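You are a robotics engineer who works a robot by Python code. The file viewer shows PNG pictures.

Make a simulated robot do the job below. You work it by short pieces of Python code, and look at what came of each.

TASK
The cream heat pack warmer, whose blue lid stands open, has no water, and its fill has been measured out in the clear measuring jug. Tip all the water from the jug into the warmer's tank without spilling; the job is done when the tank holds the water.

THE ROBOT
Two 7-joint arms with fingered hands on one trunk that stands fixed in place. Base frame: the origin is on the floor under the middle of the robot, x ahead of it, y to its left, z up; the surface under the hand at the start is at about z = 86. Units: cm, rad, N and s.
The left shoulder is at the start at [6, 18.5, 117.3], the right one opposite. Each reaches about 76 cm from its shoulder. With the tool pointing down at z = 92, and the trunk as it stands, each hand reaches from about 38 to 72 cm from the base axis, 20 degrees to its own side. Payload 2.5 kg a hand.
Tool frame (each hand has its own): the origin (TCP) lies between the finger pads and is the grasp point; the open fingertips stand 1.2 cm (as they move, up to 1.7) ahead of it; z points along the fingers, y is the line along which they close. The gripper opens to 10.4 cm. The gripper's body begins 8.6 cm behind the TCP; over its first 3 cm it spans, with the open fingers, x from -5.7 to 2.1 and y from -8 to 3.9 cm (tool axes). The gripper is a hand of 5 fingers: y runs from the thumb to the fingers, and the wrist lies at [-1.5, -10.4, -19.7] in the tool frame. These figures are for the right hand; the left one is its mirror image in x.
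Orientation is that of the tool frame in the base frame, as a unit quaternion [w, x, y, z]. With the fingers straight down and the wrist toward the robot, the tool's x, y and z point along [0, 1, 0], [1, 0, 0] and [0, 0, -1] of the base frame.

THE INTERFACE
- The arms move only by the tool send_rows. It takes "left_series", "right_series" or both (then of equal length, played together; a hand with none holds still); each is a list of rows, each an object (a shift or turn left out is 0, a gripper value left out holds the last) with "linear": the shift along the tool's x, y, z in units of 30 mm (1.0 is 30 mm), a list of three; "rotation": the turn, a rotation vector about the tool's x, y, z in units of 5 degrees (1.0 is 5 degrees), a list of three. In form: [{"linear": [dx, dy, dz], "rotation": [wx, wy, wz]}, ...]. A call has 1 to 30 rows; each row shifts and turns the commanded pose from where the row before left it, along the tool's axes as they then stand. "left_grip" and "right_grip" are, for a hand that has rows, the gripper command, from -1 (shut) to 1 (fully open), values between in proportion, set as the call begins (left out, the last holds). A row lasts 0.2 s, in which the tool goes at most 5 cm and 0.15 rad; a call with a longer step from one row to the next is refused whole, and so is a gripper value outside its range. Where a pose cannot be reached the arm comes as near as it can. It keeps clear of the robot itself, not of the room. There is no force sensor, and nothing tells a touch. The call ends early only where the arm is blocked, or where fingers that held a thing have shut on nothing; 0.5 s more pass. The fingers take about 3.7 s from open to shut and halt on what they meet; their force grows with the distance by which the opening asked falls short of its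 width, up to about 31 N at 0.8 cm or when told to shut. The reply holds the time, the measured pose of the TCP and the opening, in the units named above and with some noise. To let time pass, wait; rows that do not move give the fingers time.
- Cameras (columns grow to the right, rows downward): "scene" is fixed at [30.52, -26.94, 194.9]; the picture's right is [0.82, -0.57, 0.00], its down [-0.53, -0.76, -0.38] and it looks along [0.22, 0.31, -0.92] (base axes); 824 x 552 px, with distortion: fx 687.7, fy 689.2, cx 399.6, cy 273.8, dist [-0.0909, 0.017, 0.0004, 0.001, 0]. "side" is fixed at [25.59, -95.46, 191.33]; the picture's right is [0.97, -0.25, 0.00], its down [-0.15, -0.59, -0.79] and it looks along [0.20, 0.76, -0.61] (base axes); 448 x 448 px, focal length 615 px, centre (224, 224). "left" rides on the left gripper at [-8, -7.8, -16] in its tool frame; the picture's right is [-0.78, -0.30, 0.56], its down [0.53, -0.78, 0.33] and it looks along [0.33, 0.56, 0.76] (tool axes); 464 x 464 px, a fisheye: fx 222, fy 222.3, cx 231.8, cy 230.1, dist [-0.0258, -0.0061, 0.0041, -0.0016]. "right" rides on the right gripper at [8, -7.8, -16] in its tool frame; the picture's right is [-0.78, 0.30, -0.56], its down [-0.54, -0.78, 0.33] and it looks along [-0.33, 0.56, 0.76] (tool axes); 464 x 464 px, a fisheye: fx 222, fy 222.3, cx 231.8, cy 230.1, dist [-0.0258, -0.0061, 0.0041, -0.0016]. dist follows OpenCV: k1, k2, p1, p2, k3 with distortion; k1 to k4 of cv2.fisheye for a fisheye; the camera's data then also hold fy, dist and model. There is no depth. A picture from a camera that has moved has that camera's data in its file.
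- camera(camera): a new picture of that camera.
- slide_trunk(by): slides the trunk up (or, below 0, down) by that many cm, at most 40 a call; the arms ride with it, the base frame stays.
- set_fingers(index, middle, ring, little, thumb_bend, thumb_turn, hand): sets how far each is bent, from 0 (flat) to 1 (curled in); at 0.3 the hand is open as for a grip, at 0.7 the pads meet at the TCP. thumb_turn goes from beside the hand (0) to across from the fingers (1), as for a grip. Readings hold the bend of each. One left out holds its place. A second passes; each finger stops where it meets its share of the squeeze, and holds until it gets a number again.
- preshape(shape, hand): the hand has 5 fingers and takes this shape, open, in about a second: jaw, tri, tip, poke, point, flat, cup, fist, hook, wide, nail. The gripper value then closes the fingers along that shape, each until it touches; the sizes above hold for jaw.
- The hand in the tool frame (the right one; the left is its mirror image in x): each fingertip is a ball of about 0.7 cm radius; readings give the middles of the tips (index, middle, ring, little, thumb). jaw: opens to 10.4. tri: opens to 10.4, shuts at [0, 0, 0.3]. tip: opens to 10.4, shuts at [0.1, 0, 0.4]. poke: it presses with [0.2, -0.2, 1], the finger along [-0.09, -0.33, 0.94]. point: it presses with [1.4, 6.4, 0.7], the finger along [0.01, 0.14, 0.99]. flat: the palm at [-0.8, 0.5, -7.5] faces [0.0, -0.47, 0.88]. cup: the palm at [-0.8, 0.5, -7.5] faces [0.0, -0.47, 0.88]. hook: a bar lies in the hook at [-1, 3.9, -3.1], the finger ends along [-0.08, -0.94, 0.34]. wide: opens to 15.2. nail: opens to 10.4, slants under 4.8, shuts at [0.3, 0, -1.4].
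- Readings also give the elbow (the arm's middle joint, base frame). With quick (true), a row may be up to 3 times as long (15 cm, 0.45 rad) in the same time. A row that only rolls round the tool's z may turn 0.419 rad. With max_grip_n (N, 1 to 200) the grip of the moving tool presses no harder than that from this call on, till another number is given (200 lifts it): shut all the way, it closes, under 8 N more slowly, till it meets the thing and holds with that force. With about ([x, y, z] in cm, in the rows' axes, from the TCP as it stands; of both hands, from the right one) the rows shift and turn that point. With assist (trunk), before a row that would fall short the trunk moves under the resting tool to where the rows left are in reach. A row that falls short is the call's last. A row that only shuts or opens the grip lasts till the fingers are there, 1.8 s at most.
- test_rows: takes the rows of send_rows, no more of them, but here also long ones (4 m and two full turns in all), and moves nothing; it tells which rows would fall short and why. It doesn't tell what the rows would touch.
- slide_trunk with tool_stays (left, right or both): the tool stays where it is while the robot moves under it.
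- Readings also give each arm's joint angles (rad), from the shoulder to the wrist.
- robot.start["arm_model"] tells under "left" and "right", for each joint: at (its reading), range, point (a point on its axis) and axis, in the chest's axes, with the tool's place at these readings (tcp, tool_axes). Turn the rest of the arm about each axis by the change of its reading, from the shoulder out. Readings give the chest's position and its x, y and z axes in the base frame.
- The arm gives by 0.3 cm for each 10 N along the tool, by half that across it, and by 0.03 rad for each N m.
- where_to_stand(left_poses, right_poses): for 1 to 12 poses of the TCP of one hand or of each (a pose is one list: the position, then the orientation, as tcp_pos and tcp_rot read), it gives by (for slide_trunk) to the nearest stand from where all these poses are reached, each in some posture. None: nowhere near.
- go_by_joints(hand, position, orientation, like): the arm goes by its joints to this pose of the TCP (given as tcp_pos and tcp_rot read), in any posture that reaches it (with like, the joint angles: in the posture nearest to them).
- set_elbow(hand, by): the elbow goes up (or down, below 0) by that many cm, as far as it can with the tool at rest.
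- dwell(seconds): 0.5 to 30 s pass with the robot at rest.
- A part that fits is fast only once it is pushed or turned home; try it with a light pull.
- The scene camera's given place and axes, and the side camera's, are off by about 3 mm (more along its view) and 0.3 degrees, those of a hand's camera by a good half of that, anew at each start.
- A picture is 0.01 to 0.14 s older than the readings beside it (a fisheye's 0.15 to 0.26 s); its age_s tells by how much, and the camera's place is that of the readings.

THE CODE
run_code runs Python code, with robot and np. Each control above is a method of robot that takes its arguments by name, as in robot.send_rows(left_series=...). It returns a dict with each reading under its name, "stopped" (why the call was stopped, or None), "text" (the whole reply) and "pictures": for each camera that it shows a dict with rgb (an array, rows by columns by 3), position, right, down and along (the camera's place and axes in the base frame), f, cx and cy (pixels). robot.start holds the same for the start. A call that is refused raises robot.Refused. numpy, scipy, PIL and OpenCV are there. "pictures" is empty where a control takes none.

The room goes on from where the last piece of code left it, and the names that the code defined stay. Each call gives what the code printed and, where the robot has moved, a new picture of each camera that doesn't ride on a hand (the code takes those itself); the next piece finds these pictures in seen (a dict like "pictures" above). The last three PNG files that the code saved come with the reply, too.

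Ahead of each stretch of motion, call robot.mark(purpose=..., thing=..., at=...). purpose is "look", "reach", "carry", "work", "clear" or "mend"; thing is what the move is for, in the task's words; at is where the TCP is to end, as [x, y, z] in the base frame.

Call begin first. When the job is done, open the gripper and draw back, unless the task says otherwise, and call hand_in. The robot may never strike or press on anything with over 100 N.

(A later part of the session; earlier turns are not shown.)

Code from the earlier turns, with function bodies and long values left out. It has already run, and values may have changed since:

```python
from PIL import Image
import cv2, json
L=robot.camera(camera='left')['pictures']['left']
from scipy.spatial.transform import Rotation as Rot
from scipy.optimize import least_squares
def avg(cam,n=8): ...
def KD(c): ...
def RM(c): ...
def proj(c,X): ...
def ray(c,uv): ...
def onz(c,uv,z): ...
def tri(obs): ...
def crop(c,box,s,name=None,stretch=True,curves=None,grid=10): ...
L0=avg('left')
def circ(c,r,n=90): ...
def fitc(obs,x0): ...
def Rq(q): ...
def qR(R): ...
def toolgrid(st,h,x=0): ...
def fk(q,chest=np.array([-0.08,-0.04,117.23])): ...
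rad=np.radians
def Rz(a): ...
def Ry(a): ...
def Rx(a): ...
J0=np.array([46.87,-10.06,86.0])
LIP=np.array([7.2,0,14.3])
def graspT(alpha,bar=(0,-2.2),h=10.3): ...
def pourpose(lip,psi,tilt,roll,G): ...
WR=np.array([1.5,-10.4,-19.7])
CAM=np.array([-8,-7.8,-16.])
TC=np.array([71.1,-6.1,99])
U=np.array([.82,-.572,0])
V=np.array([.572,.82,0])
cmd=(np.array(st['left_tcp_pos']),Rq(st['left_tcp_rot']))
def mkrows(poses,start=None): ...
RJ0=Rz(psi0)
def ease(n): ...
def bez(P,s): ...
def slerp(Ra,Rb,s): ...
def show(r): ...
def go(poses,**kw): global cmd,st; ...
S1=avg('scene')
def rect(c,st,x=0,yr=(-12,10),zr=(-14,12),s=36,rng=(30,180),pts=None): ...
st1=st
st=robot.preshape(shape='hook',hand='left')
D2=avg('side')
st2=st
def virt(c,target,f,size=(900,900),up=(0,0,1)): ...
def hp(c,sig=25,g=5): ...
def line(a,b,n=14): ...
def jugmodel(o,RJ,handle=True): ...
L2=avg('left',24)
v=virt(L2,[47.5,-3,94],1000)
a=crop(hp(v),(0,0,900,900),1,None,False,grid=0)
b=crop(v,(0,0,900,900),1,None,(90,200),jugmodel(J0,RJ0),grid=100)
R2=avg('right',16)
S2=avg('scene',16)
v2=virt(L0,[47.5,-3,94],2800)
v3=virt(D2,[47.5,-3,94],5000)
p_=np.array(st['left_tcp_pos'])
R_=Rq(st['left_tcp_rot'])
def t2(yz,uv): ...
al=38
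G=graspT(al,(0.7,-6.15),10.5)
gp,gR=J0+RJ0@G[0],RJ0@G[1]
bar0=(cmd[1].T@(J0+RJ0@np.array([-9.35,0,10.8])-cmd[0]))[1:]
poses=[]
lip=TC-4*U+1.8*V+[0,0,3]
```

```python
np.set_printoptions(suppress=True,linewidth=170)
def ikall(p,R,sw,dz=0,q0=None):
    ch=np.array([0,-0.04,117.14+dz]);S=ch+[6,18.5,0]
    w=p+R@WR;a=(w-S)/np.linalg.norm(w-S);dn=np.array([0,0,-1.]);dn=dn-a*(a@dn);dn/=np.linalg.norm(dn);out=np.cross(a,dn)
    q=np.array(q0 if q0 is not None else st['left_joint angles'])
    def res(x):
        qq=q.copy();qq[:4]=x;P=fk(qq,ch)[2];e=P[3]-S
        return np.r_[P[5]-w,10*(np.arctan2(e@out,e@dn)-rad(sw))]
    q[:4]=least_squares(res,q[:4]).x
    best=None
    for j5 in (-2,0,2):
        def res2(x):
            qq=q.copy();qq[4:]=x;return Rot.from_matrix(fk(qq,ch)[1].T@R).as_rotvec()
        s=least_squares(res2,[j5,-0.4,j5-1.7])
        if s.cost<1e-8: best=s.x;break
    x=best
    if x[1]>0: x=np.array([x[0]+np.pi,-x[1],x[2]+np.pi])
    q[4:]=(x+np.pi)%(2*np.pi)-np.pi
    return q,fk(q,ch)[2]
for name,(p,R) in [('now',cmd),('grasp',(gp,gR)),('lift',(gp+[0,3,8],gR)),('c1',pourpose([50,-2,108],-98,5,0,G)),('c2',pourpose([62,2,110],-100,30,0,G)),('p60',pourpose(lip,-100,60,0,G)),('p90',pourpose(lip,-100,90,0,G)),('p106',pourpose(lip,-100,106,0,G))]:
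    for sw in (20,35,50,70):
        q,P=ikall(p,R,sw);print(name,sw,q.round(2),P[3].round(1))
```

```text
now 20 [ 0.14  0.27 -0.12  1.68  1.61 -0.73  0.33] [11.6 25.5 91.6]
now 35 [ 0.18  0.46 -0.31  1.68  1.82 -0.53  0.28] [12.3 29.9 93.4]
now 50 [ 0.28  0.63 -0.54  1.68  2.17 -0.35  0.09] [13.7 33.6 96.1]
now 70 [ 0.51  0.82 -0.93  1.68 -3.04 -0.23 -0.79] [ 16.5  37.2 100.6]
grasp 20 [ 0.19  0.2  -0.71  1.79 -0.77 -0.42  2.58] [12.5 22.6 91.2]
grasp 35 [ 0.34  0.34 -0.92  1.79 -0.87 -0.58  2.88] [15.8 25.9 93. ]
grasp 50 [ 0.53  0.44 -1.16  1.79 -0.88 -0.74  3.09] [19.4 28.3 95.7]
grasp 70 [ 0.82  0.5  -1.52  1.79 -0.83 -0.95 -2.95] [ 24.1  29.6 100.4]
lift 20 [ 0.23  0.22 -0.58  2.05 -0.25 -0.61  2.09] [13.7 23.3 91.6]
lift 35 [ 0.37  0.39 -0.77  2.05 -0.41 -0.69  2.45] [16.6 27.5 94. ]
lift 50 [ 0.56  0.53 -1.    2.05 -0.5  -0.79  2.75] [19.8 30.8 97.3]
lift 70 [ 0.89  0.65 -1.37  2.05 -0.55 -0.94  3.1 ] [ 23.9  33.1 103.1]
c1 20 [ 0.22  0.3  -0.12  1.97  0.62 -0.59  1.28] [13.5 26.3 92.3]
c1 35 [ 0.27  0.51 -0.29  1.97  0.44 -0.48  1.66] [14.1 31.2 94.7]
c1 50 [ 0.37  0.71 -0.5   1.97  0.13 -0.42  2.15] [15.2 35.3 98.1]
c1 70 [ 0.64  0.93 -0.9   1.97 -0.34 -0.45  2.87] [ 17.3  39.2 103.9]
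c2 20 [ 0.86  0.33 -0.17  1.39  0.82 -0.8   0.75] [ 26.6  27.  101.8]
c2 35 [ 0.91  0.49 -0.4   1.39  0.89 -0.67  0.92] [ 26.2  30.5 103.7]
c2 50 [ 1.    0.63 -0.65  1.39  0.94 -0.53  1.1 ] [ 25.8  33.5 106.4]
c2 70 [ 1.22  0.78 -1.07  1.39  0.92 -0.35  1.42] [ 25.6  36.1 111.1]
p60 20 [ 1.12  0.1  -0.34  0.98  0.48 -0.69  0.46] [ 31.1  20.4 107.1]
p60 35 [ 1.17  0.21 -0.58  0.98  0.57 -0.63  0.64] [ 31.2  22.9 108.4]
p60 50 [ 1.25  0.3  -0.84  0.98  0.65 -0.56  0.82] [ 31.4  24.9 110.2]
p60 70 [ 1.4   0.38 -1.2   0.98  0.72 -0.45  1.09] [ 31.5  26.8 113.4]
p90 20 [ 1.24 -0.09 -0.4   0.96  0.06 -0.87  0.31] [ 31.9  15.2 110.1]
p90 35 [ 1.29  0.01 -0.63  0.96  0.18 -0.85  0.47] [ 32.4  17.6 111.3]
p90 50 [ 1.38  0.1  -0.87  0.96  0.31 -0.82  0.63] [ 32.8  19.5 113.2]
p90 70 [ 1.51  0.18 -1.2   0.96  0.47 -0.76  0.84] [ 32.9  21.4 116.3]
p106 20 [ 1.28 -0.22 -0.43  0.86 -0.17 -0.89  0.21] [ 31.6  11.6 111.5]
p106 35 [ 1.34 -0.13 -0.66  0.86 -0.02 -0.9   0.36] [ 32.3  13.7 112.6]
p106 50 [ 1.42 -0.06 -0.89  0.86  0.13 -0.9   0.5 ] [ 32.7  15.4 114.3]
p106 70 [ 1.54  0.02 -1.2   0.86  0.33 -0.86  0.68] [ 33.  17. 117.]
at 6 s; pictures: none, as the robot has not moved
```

```python
def approach(bump,n=14,end=(0.7,-6.15)):
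    poses=[]
    for s in ease(n):
        k=min(1,s/0.8)
        g=graspT(12+(al-12)*k,bez([bar0,(-1.2,-2.0),end],s),10.8-0.3*s);p,R=J0+RJ0@g[0],RJ0@g[1]
        ha=R@np.array([0,.6,.8]);ax=np.cross([0,0,1],ha);ax/=np.linalg.norm(ax)
        Q=Rot.from_rotvec(ax*rad(bump*np.sin(np.pi*k))).as_matrix();c=p+R@np.array([0,3.4,-1.5])
        poses.append((c+Q@(p-c),Q@R))
    return poses
for bump in (0,4,8,12):
    poses=approach(bump)
    print(bump,[tuple(ikall(p,R,40)[0][4:6].round(2).tolist()) for p,R in poses])
    psi,roll=-100,0
    path=poses+[(gp+[0,3,8],gR),pourpose([50,-2,108],-98,5,0,G),pourpose([62,2,110],psi,30,roll,G),pourpose(lip+[0,0,1],psi,60,roll,G),pourpose(lip,psi,90,roll,G),pourpose(lip,psi,106,roll,G)]
    path=path+path[-2:-8:-1]
    print(robot.test_rows(left_series=mkrows(path))['text'])
```

```text
0 [(1.9, -0.45), (1.86, -0.4), (1.77, -0.32), (1.59, -0.23), (1.1, -0.14), (0.06, -0.13), (-0.51, -0.23), (-0.72, -0.36), (-0.81, -0.48), (-0.86, -0.59), (-0.87, -0.61), (-0.88, -0.62), (-0.88, -0.63), (-0.88, -0.63)]
left hand would fall short: row 19, 20, 21, 22 (row 19: joint 3, 5 at its end (1 is at the shoulder); short by 5.3 cm and 0.489 rad; another posture of the arm reaches the last pose; with assist the robot looks for a place from which the rows are in reach)
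left fingertips at the last pose, as now bent (base frame): [[52.7, -3.3, 97.4], [53.4, -3.7, 95.6], [52.9, -3.5, 93.7], [51.3, -2.7, 91.8], [52.6, -0.4, 101.5]]
4 [(1.89, -0.45), (1.8, -0.4), (1.62, -0.34), (1.31, -0.28), (0.82, -0.24), (0.25, -0.25), (-0.21, -0.32), (-0.52, -0.4), (-0.73, -0.5), (-0.86, -0.59), (-0.87, -0.61), (-0.88, -0.62), (-0.88, -0.63), (-0.88, -0.63)]
left hand would fall short: row 19, 20, 21, 22 (row 19: joint 3, 5 at its end (1 is at the shoulder); short by 5.3 cm and 0.489 rad; another posture of the arm reaches the last pose; with assist the robot looks for a place from which the rows are in reach)
left fingertips at the last pose, as now bent (base frame): [[52.7, -3.3, 97.4], [53.4, -3.7, 95.6], [52.9, -3.5, 93.7], [51.3, -2.7, 91.8], [52.6, -0.3, 101.5]]
8 [(1.87, -0.45), (1.74, -0.41), (1.49, -0.37), (1.13, -0.34), (0.71, -0.34), (0.32, -0.38), (-0.03, -0.42), (-0.36, -0.46), (-0.65, -0.52), (-0.86, -0.59), (-0.87, -0.61), (-0.88, -0.62), (-0.88, -0.63), (-0.88, -0.63)]
left hand would fall short: row 19, 20, 21, 22 (row 19: joint 3, 5 at its end (1 is at the shoulder); short by 5.3 cm and 0.489 rad; another posture of the arm reaches the last pose; with assist the robot looks for a place from which the rows are in reach)
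left fingertips at the last pose, as now bent (base frame): [[52.7, -3.3, 97.4], [53.4, -3.7, 95.6], [52.9, -3.5, 93.7], [51.3, -2.7, 91.8], [52.6, -0.4, 101.5]]
12 [(1.86, -0.45), (1.69, -0.42), (1.38, -0.4), (1.01, -0.41), (0.66, -0.45), (0.37, -0.5), (0.09, -0.52), (-0.23, -0.53), (-0.57, -0.54), (-0.86, -0.59), (-0.87, -0.61), (-0.88, -0.62), (-0.88, -0.63), (-0.88, -0.63)]
left hand would fall short: row 19, 20, 21, 22 (row 19: joint 3, 5 at its end (1 is at the shoulder); short by 5.3 cm and 0.489 rad; another posture of the arm reaches the last pose; with assist the robot looks for a place from which the rows are in reach)
left fingertips at the last pose, as now bent (base frame): [[52.7, -3.3, 97.4], [53.4, -3.7, 95.6], [52.9, -3.5, 93.7], [51.3, -2.7, 91.8], [52.6, -0.4, 101.5]]
at 6 s; pictures: scene, side
```

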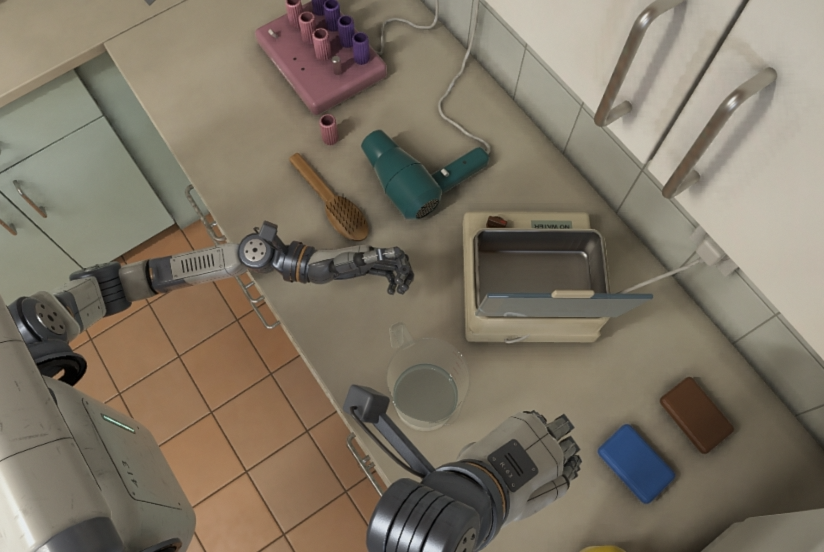

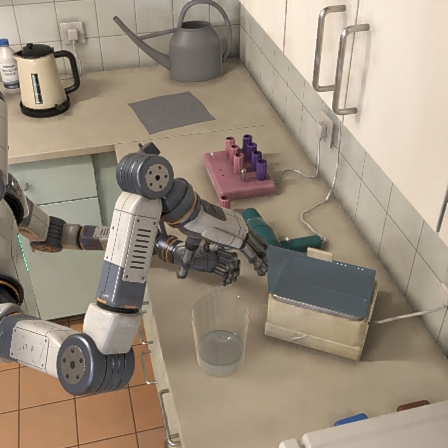

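```python
def T(path,name=''):
    r=robot.test_rows(left_series=mkrows(path));print(name,len(path),r['text'].split('\n')[0]);return r
def tail(psi,roll=0): return [pourpose([62,2,110],psi,30,roll,G),pourpose(lip+[0,0,1],psi,60,roll,G),pourpose(lip,psi,75,roll,G),pourpose(lip,psi,90,roll,G),pourpose(lip,psi,106,roll,G)]
r=T(tail(-100),'direct');print(r.keys())
A=[(gp,gR)]
T(A+[cmd]+tail(-100),'retrace')
for psi1 in (-98,-110,-120,-130):
  for z in (103,106,110):
    T(A+[(gp+[0,1,2],gR),pourpose([44,-5,z],psi1,0,0,G),pourpose([52,2,z+1],psi1,8,0,G)]+tail(-100),f'psi1 {psi1} z {z}')
for b in (18,25):
    T(approach(b,18)+[(gp+[0,3,8],gR),pourpose([50,-2,108],-98,5,0,G)]+tail(-100),f'bump {b}')
```

```text
direct 5 every row is in reach
dict_keys(['stopped', 'text', 'every row is in reach', 'left fingertips at the last pose, as now bent (base frame)', 'pictures'])
retrace 7 every row is in reach
psi1 -98 z 103 9 left hand would fall short: row 7, 8, 9 (row 7: joint 3, 5 at its end (1 is at the shoulder); short by 2.1 cm and 0.192 rad; another posture of the arm reaches the last pose; with assist the robot looks for a place from which the rows are in reach)
psi1 -98 z 106 9 left hand would fall short: row 7, 8, 9 (row 7: joint 3, 5 at its end (1 is at the shoulder); short by 2.1 cm and 0.192 rad; another posture of the arm reaches the last pose; with assist the robot looks for a place from which the rows are in reach)
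psi1 -98 z 110 9 left hand would fall short: row 7, 8, 9 (row 7: joint 3, 5 at its end (1 is at the shoulder); short by 2.1 cm and 0.192 rad; another posture of the arm reaches the last pose; with assist the robot looks for a place from which the rows are in reach)
psi1 -110 z 103 9 left hand would fall short: row 7, 8, 9 (row 7: joint 3, 5 at its end (1 is at the shoulder); short by 2.1 cm and 0.192 rad; another posture of the arm reaches the last pose; with assist the robot looks for a place from which the rows are in reach)
psi1 -110 z 106 9 left hand would fall short: row 7, 8, 9 (row 7: joint 3, 5 at its end (1 is at the shoulder); short by 2.1 cm and 0.192 rad; another posture of the arm reaches the last pose; with assist the robot looks for a place from which the rows are in reach)
psi1 -110 z 110 9 left hand would fall short: row 7, 8, 9 (row 7: joint 3, 5 at its end (1 is at the shoulder); short by 2.1 cm and 0.192 rad; another posture of the arm reaches the last pose; with assist the robot looks for a place from which the rows are in reach)
psi1 -120 z 103 9 every row is in reach
psi1 -120 z 106 9 left hand would fall short: row 7, 8, 9 (row 7: joint 3, 5 at its end (1 is at the shoulder); short by 2.3 cm and 0.227 rad; another posture of the arm reaches the last pose; with assist the robot looks for a place from which the rows are in reach)
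psi1 -120 z 110 9 left hand would fall short: row 7, 8, 9 (row 7: joint 3, 5 at its end (1 is at the shoulder); short by 2.3 cm and 0.227 rad; another posture of the arm reaches the last pose; with assist the robot looks for a place from which the rows are in reach)
psi1 -130 z 103 9 every row is in reach
psi1 -130 z 106 9 left hand would fall short: row 7, 8, 9 (row 7: joint 3, 5 at its end (1 is at the shoulder); short by 2.3 cm and 0.227 rad; another posture of the arm reaches the last pose; with assist the robot looks for a place from which the rows are in reach)
psi1 -130 z 110 9 left hand would fall short: row 7, 8, 9 (row 7: joint 3, 5 at its end (1 is at the shoulder); short by 2.3 cm and 0.227 rad; another posture of the arm reaches the last pose; with assist the robot looks for a place from which the rows are in reach)
bump 18 25 every row is in reach
bump 25 25 every row is in reach
at 6 s; pictures: scene, side
```

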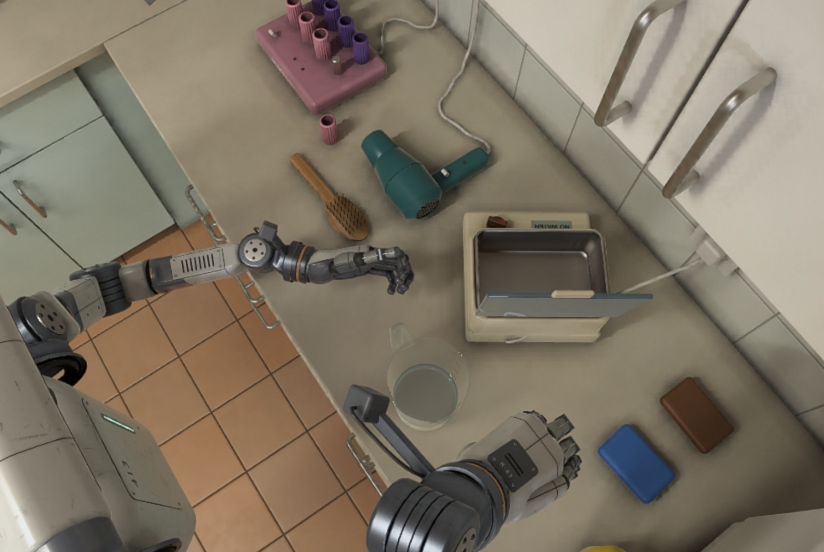

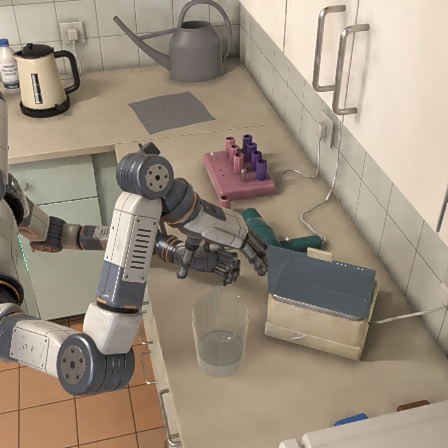

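```python
end=(0.6,-6.0);G=graspT(al,end,10.3);gp,gR=J0+RJ0@G[0],RJ0@G[1]
poses=[]
for s in ease(12):
    g=graspT(12+(al-12)*min(1,s/0.9),bez([bar0,(-1.3,-3.8),end],s),10.8-0.5*s);poses.append((J0+RJ0@g[0],RJ0@g[1]))
robot.mark(purpose='reach',thing='measuring jug',at=[float(x) for x in gp])
r=go(poses)
def look(n=8):
    global S,D,L,Rr
    S=avg('scene',n);D=avg('side',n);L=avg('left',n);Rr=avg('right',n)
look();S3,D3,L3,R3,st3=S,D,L,Rr,st
def views(o,RJ,name='b.png',tgt=None,rng=(20,210)):
    tgt=o+RJ@np.array([-4,0,8]) if tgt is None else tgt
    ims=[]
    for c in (S,D,Rr,L):
        f=np.linalg.norm(c['position']-tgt)*(26 if c is not L else 22)
        ims.append(crop(virt(c,tgt,f,(760,760)),(0,0,760,760),1,None,rng,jugmodel(o,RJ)+toolgrid(st,'left')[1:2],grid=0))
    Image.fromarray(np.vstack([np.hstack(ims[:2]),np.hstack(ims[2:])])).save(name)
Image.fromarray(np.hstack([rect(S,st,-2,rng=(10,170)),rect(Rr,st,-2,rng=(10,190))])).save('a.png')
views(J0,RJ0)
```

```text
stopped None
t 9.4
left_tcp_pos [50.71, -6.3, 96.4]
left_tcp_rot [0.612, 0.352, 0.616, -0.35]
left_gripper_width 3.96
left_bend [0.59, 0.53, 0.58, 0.68, 0.75, 0.13]
left_fingertips [[-0.69, 3.25, -1.65], [0.94, 3.7, -1.18], [2.89, 3.07, -1.49], [4.7, 2.17, -3.13], [-4.99, 4.87, -4.13]]
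left_joint angles [0.581, 0.463, -1.234, 1.784, 2.262, 0.775, 0.007]
left_elbow [20.21, 29.09, 96.94]
chest position [-0.02, -0.03, 117.26]
err [ 0.09 -0.04  0.1 ] [ 0.01  0.36 -0.02]
at 9 s; pictures: scene, side, a.png, b.png
```

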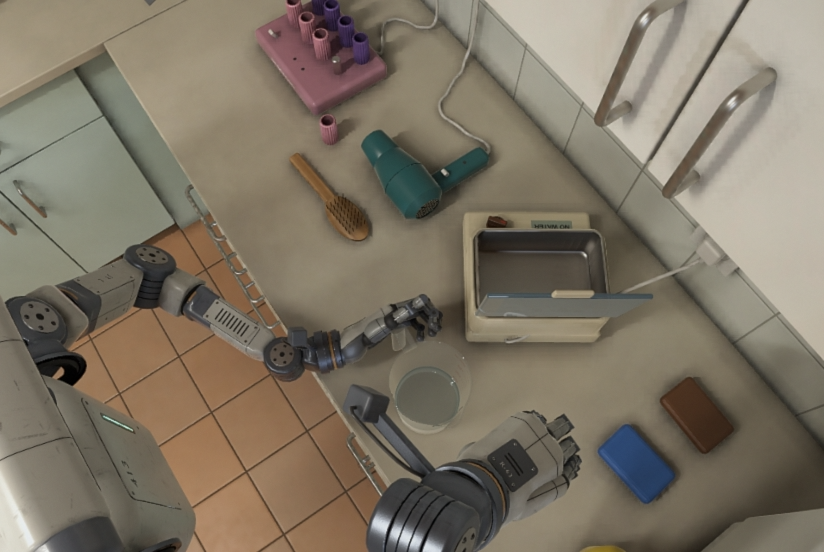

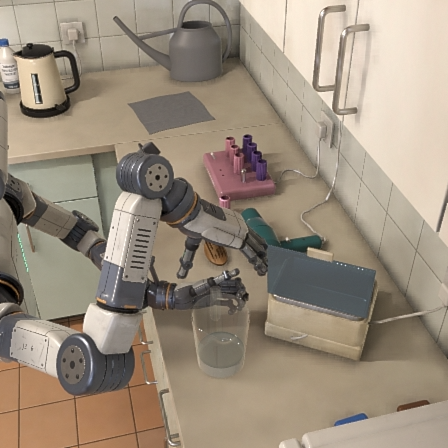

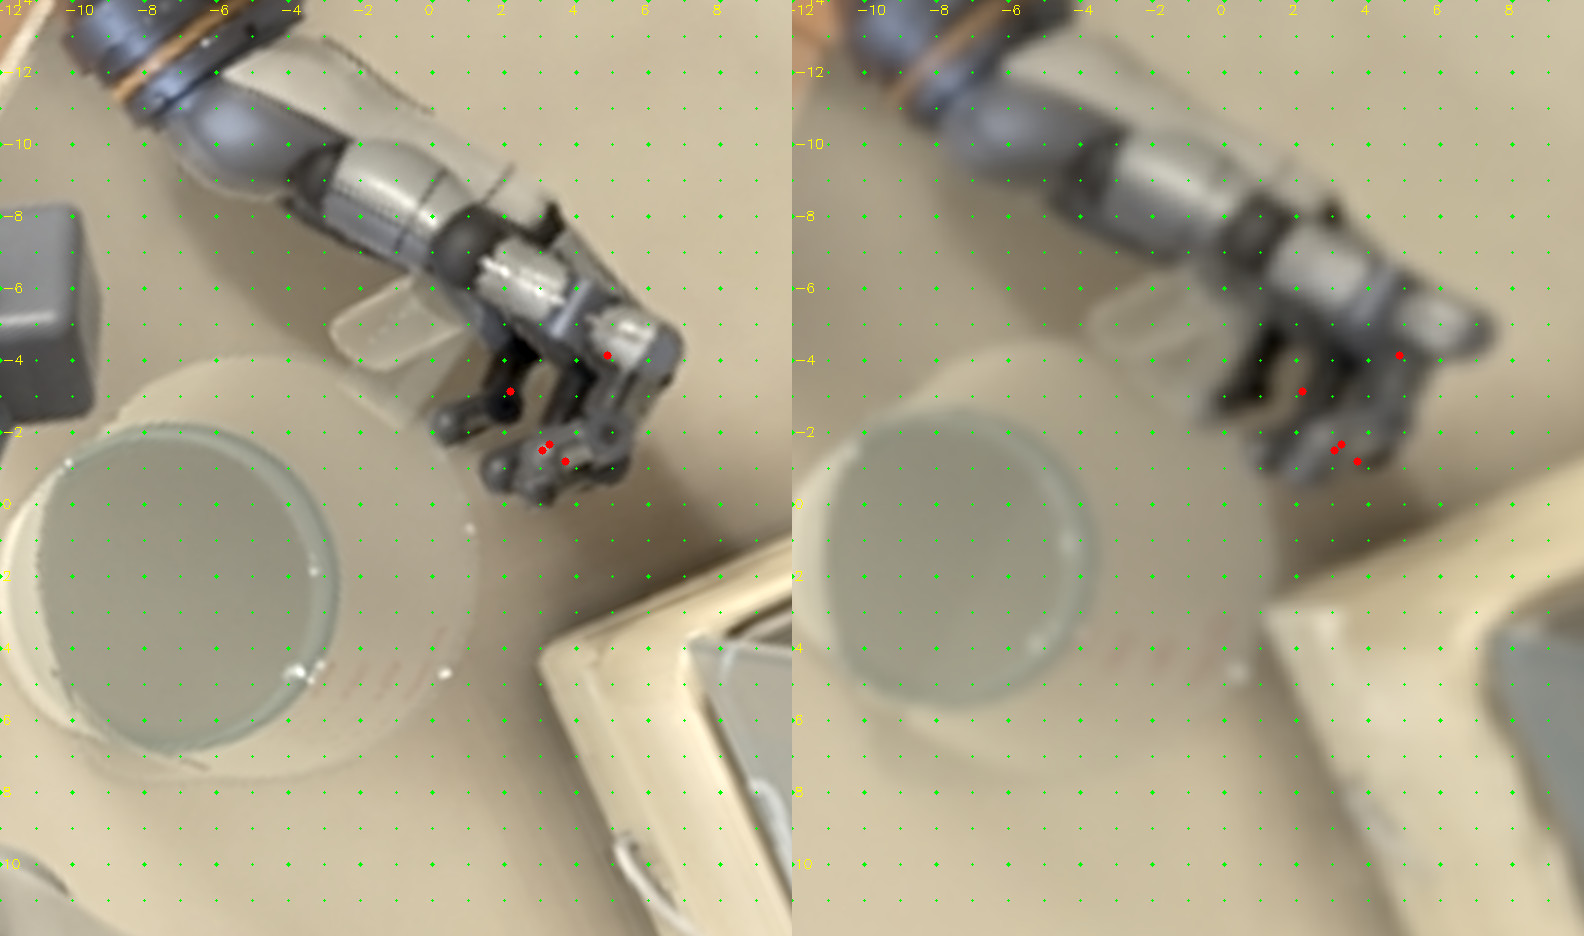

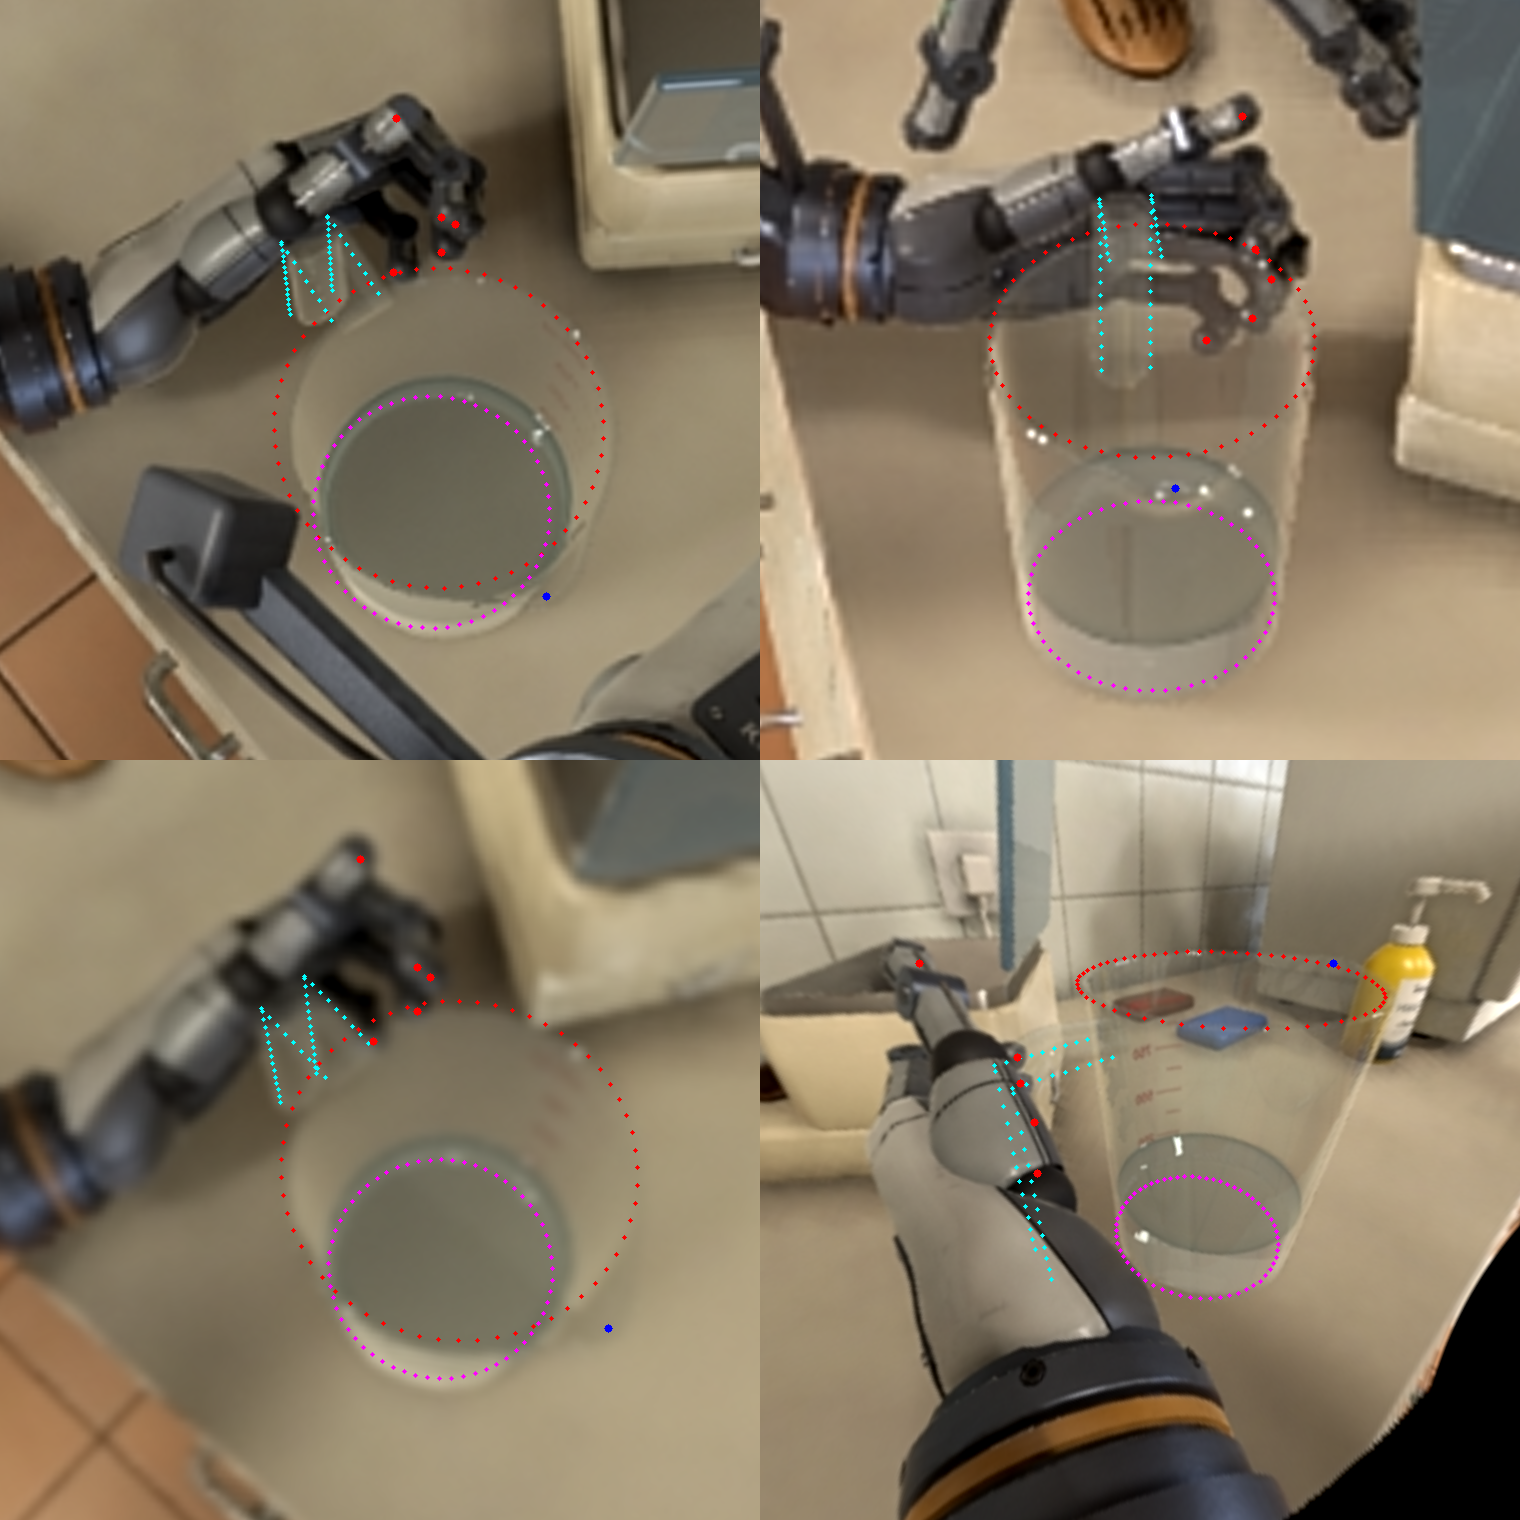

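```python
r=go([cmd],left_grip=-0.1)
look()
Image.fromarray(np.hstack([rect(S,st,-2,rng=(10,170)),rect(Rr,st,-2,rng=(10,190))])).save('a.png')
views(J0,RJ0)
```

```text
stopped None
t 11.1
left_tcp_pos [50.7, -6.29, 96.36]
left_tcp_rot [0.612, 0.352, 0.615, -0.351]
left_gripper_width 1.9
left_bend [0.83, 0.81, 0.8, 0.8, 0.75, 0.13]
left_fingertips [[-0.72, 0.86, -3.53], [0.97, 1.06, -3.24], [2.64, 0.63, -3.53], [4.5, 0.49, -4.39], [-4.99, 4.87, -4.13]]
left_joint angles [0.581, 0.464, -1.236, 1.785, 2.265, 0.773, 0.005]
left_elbow [20.21, 29.09, 96.94]
chest position [-0.02, -0.04, 117.26]
err [ 0.08 -0.03  0.06] [ 0.12  0.25 -0.05]
at 11 s; pictures: scene, side, a.png, b.png
```

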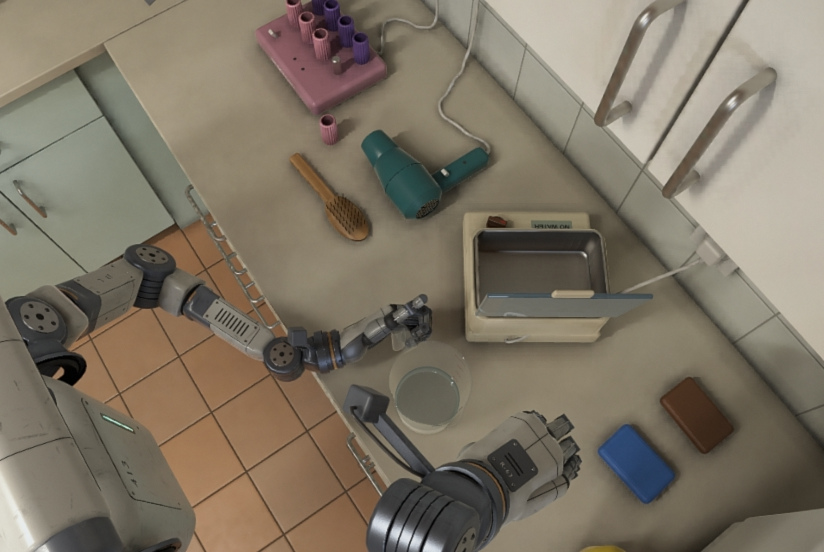

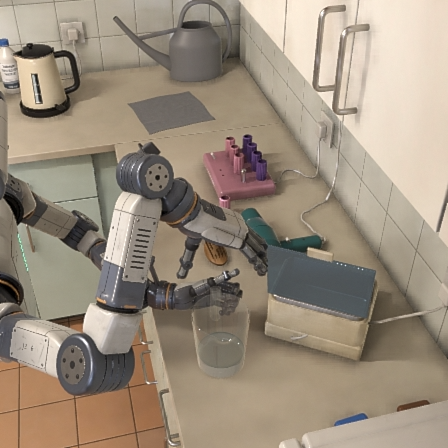

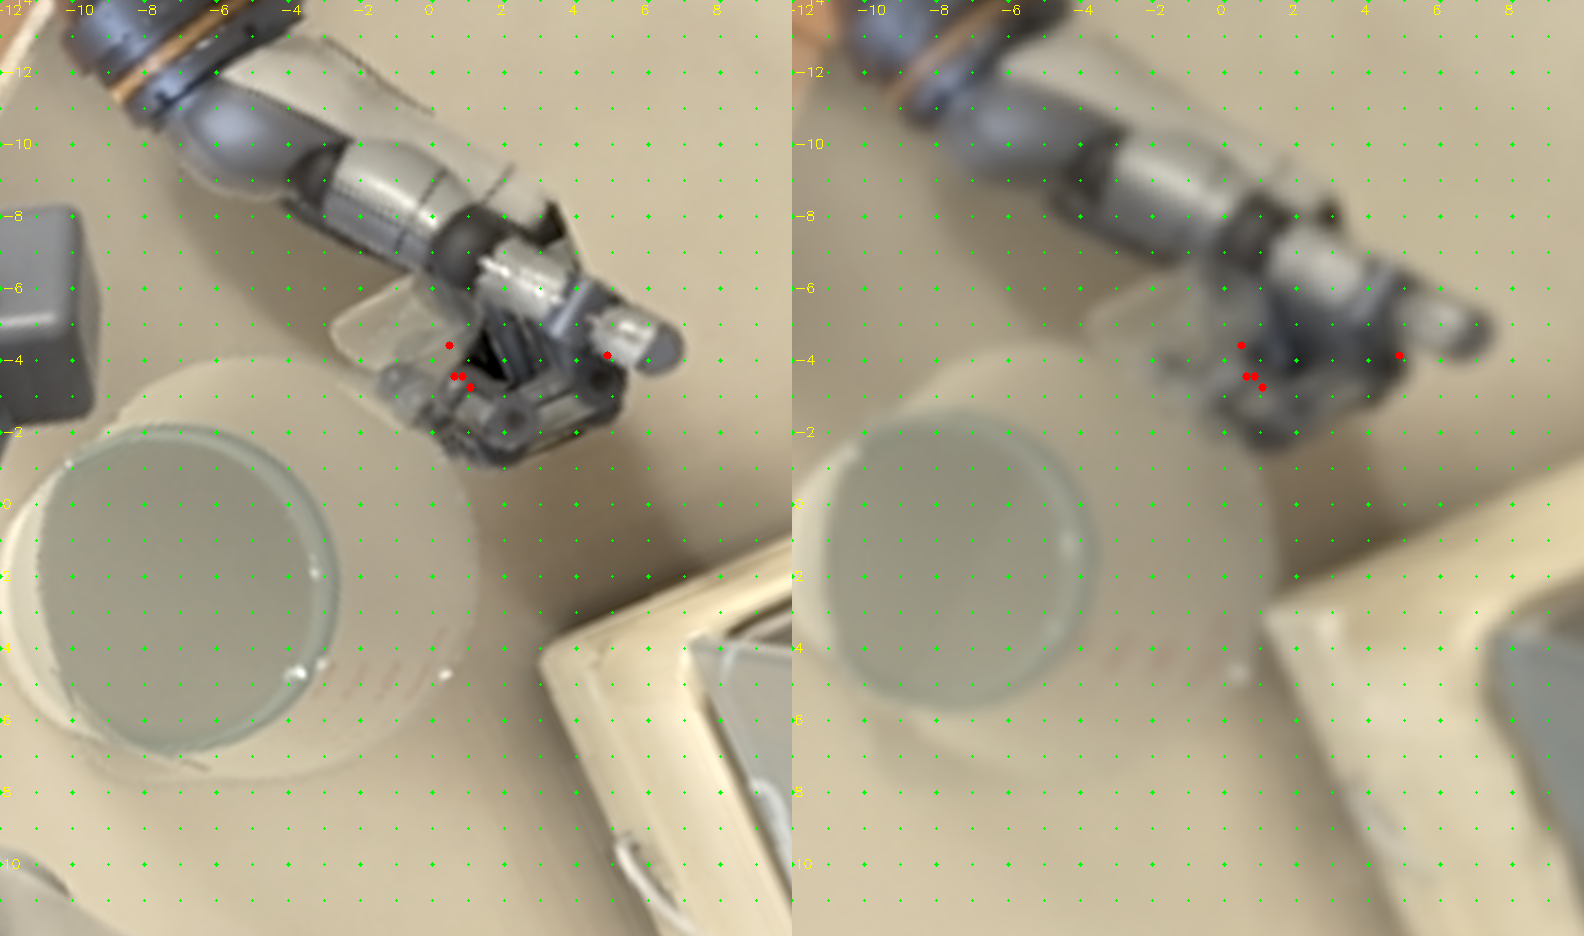

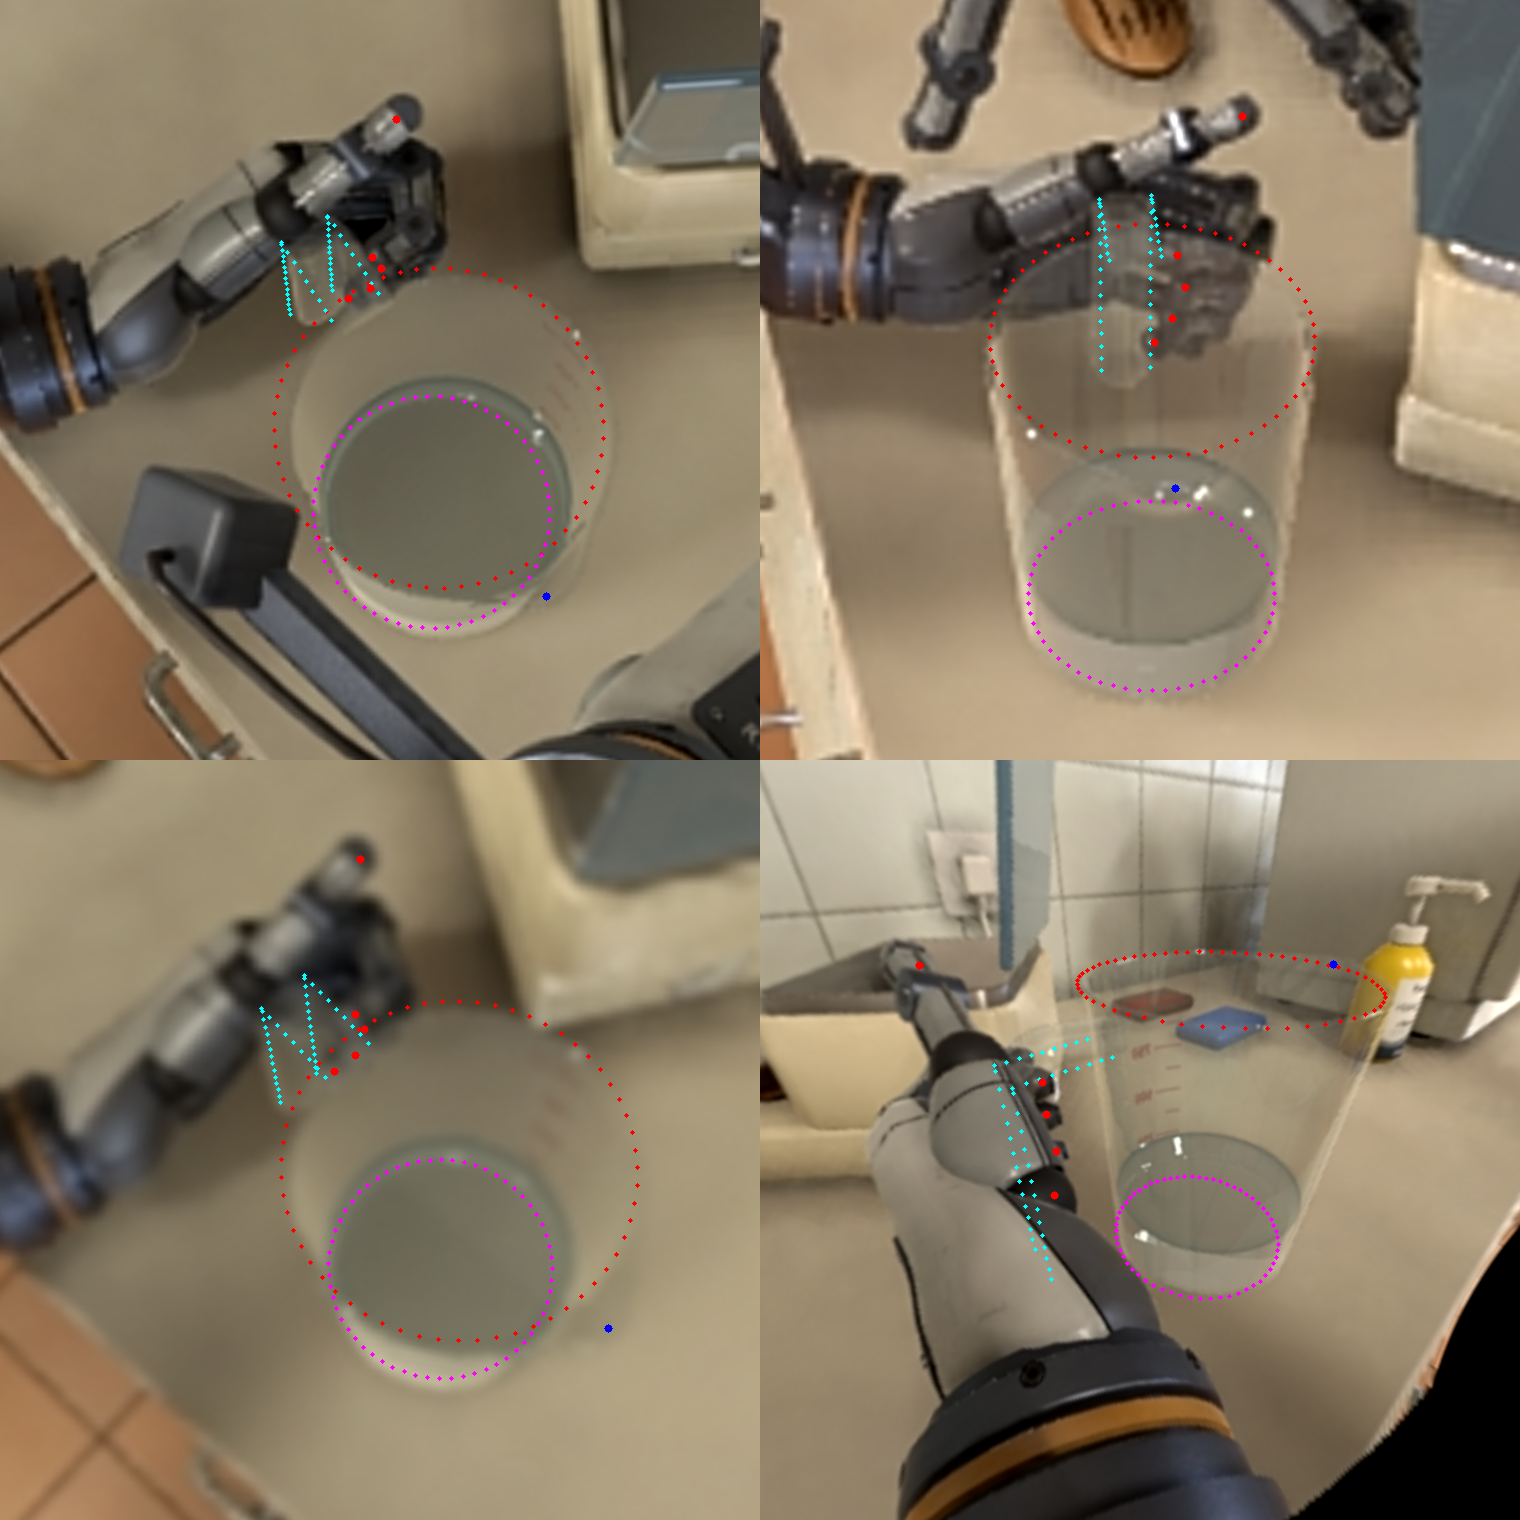

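```python
p0,R0_=cmd
d=R0_@np.array([0,-1.1,-0.68])
robot.mark(purpose='reach',thing='measuring jug',at=[float(x) for x in p0+d])
r=go([(p0+d*s,R0_) for s in ease(3)])
r=go([cmd],left_grip=-1)
look()
Image.fromarray(np.hstack([rect(S,st,-2,rng=(10,170)),rect(Rr,st,-2,rng=(10,190))])).save('a.png')
views(J0,RJ0)
```

```text
stopped None
t 12.1
left_tcp_pos [49.37, -6.24, 96.37]
left_tcp_rot [0.613, 0.351, 0.615, -0.351]
left_gripper_width 1.8
left_bend [0.82, 0.8, 0.81, 0.83, 0.77, 0.13]
left_fingertips [[-0.68, 1.01, -3.51], [0.98, 1.09, -2.99], [2.74, 0.77, -3.63], [4.4, 0.27, -4.89], [-4.85, 4.89, -4.24]]
left_joint angles [0.553, 0.475, -1.241, 1.829, 2.246, 0.801, -0.005]
left_elbow [19.53, 29.2, 96.67]
chest position [-0.02, -0.05, 117.26]
err [ 0.04 -0.    0.07] [ 0.01  0.14 -0.08]
stopped None
t 13.5
left_tcp_pos [49.28, -6.42, 96.44]
left_tcp_rot [0.614, 0.35, 0.613, -0.353]
left_gripper_width 0.56
left_bend [0.95, 0.94, 0.92, 0.85, 0.75, 0.13]
left_fingertips [[-0.76, 0.31, -5.17], [1.0, 0.39, -5.05], [2.65, 0.01, -5.18], [4.41, 0.14, -4.98], [-5.07, 4.94, -4.2]]
left_joint angles [0.552, 0.473, -1.239, 1.827, 2.243, 0.799, 0.002]
left_elbow [19.57, 29.32, 96.29]
chest position [-0.03, -0.06, 117.26]
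err [-0.05 -0.18  0.14] [ 0.12 -0.19 -0.17]
at 14 s; pictures: scene, side, a.png, b.png
```

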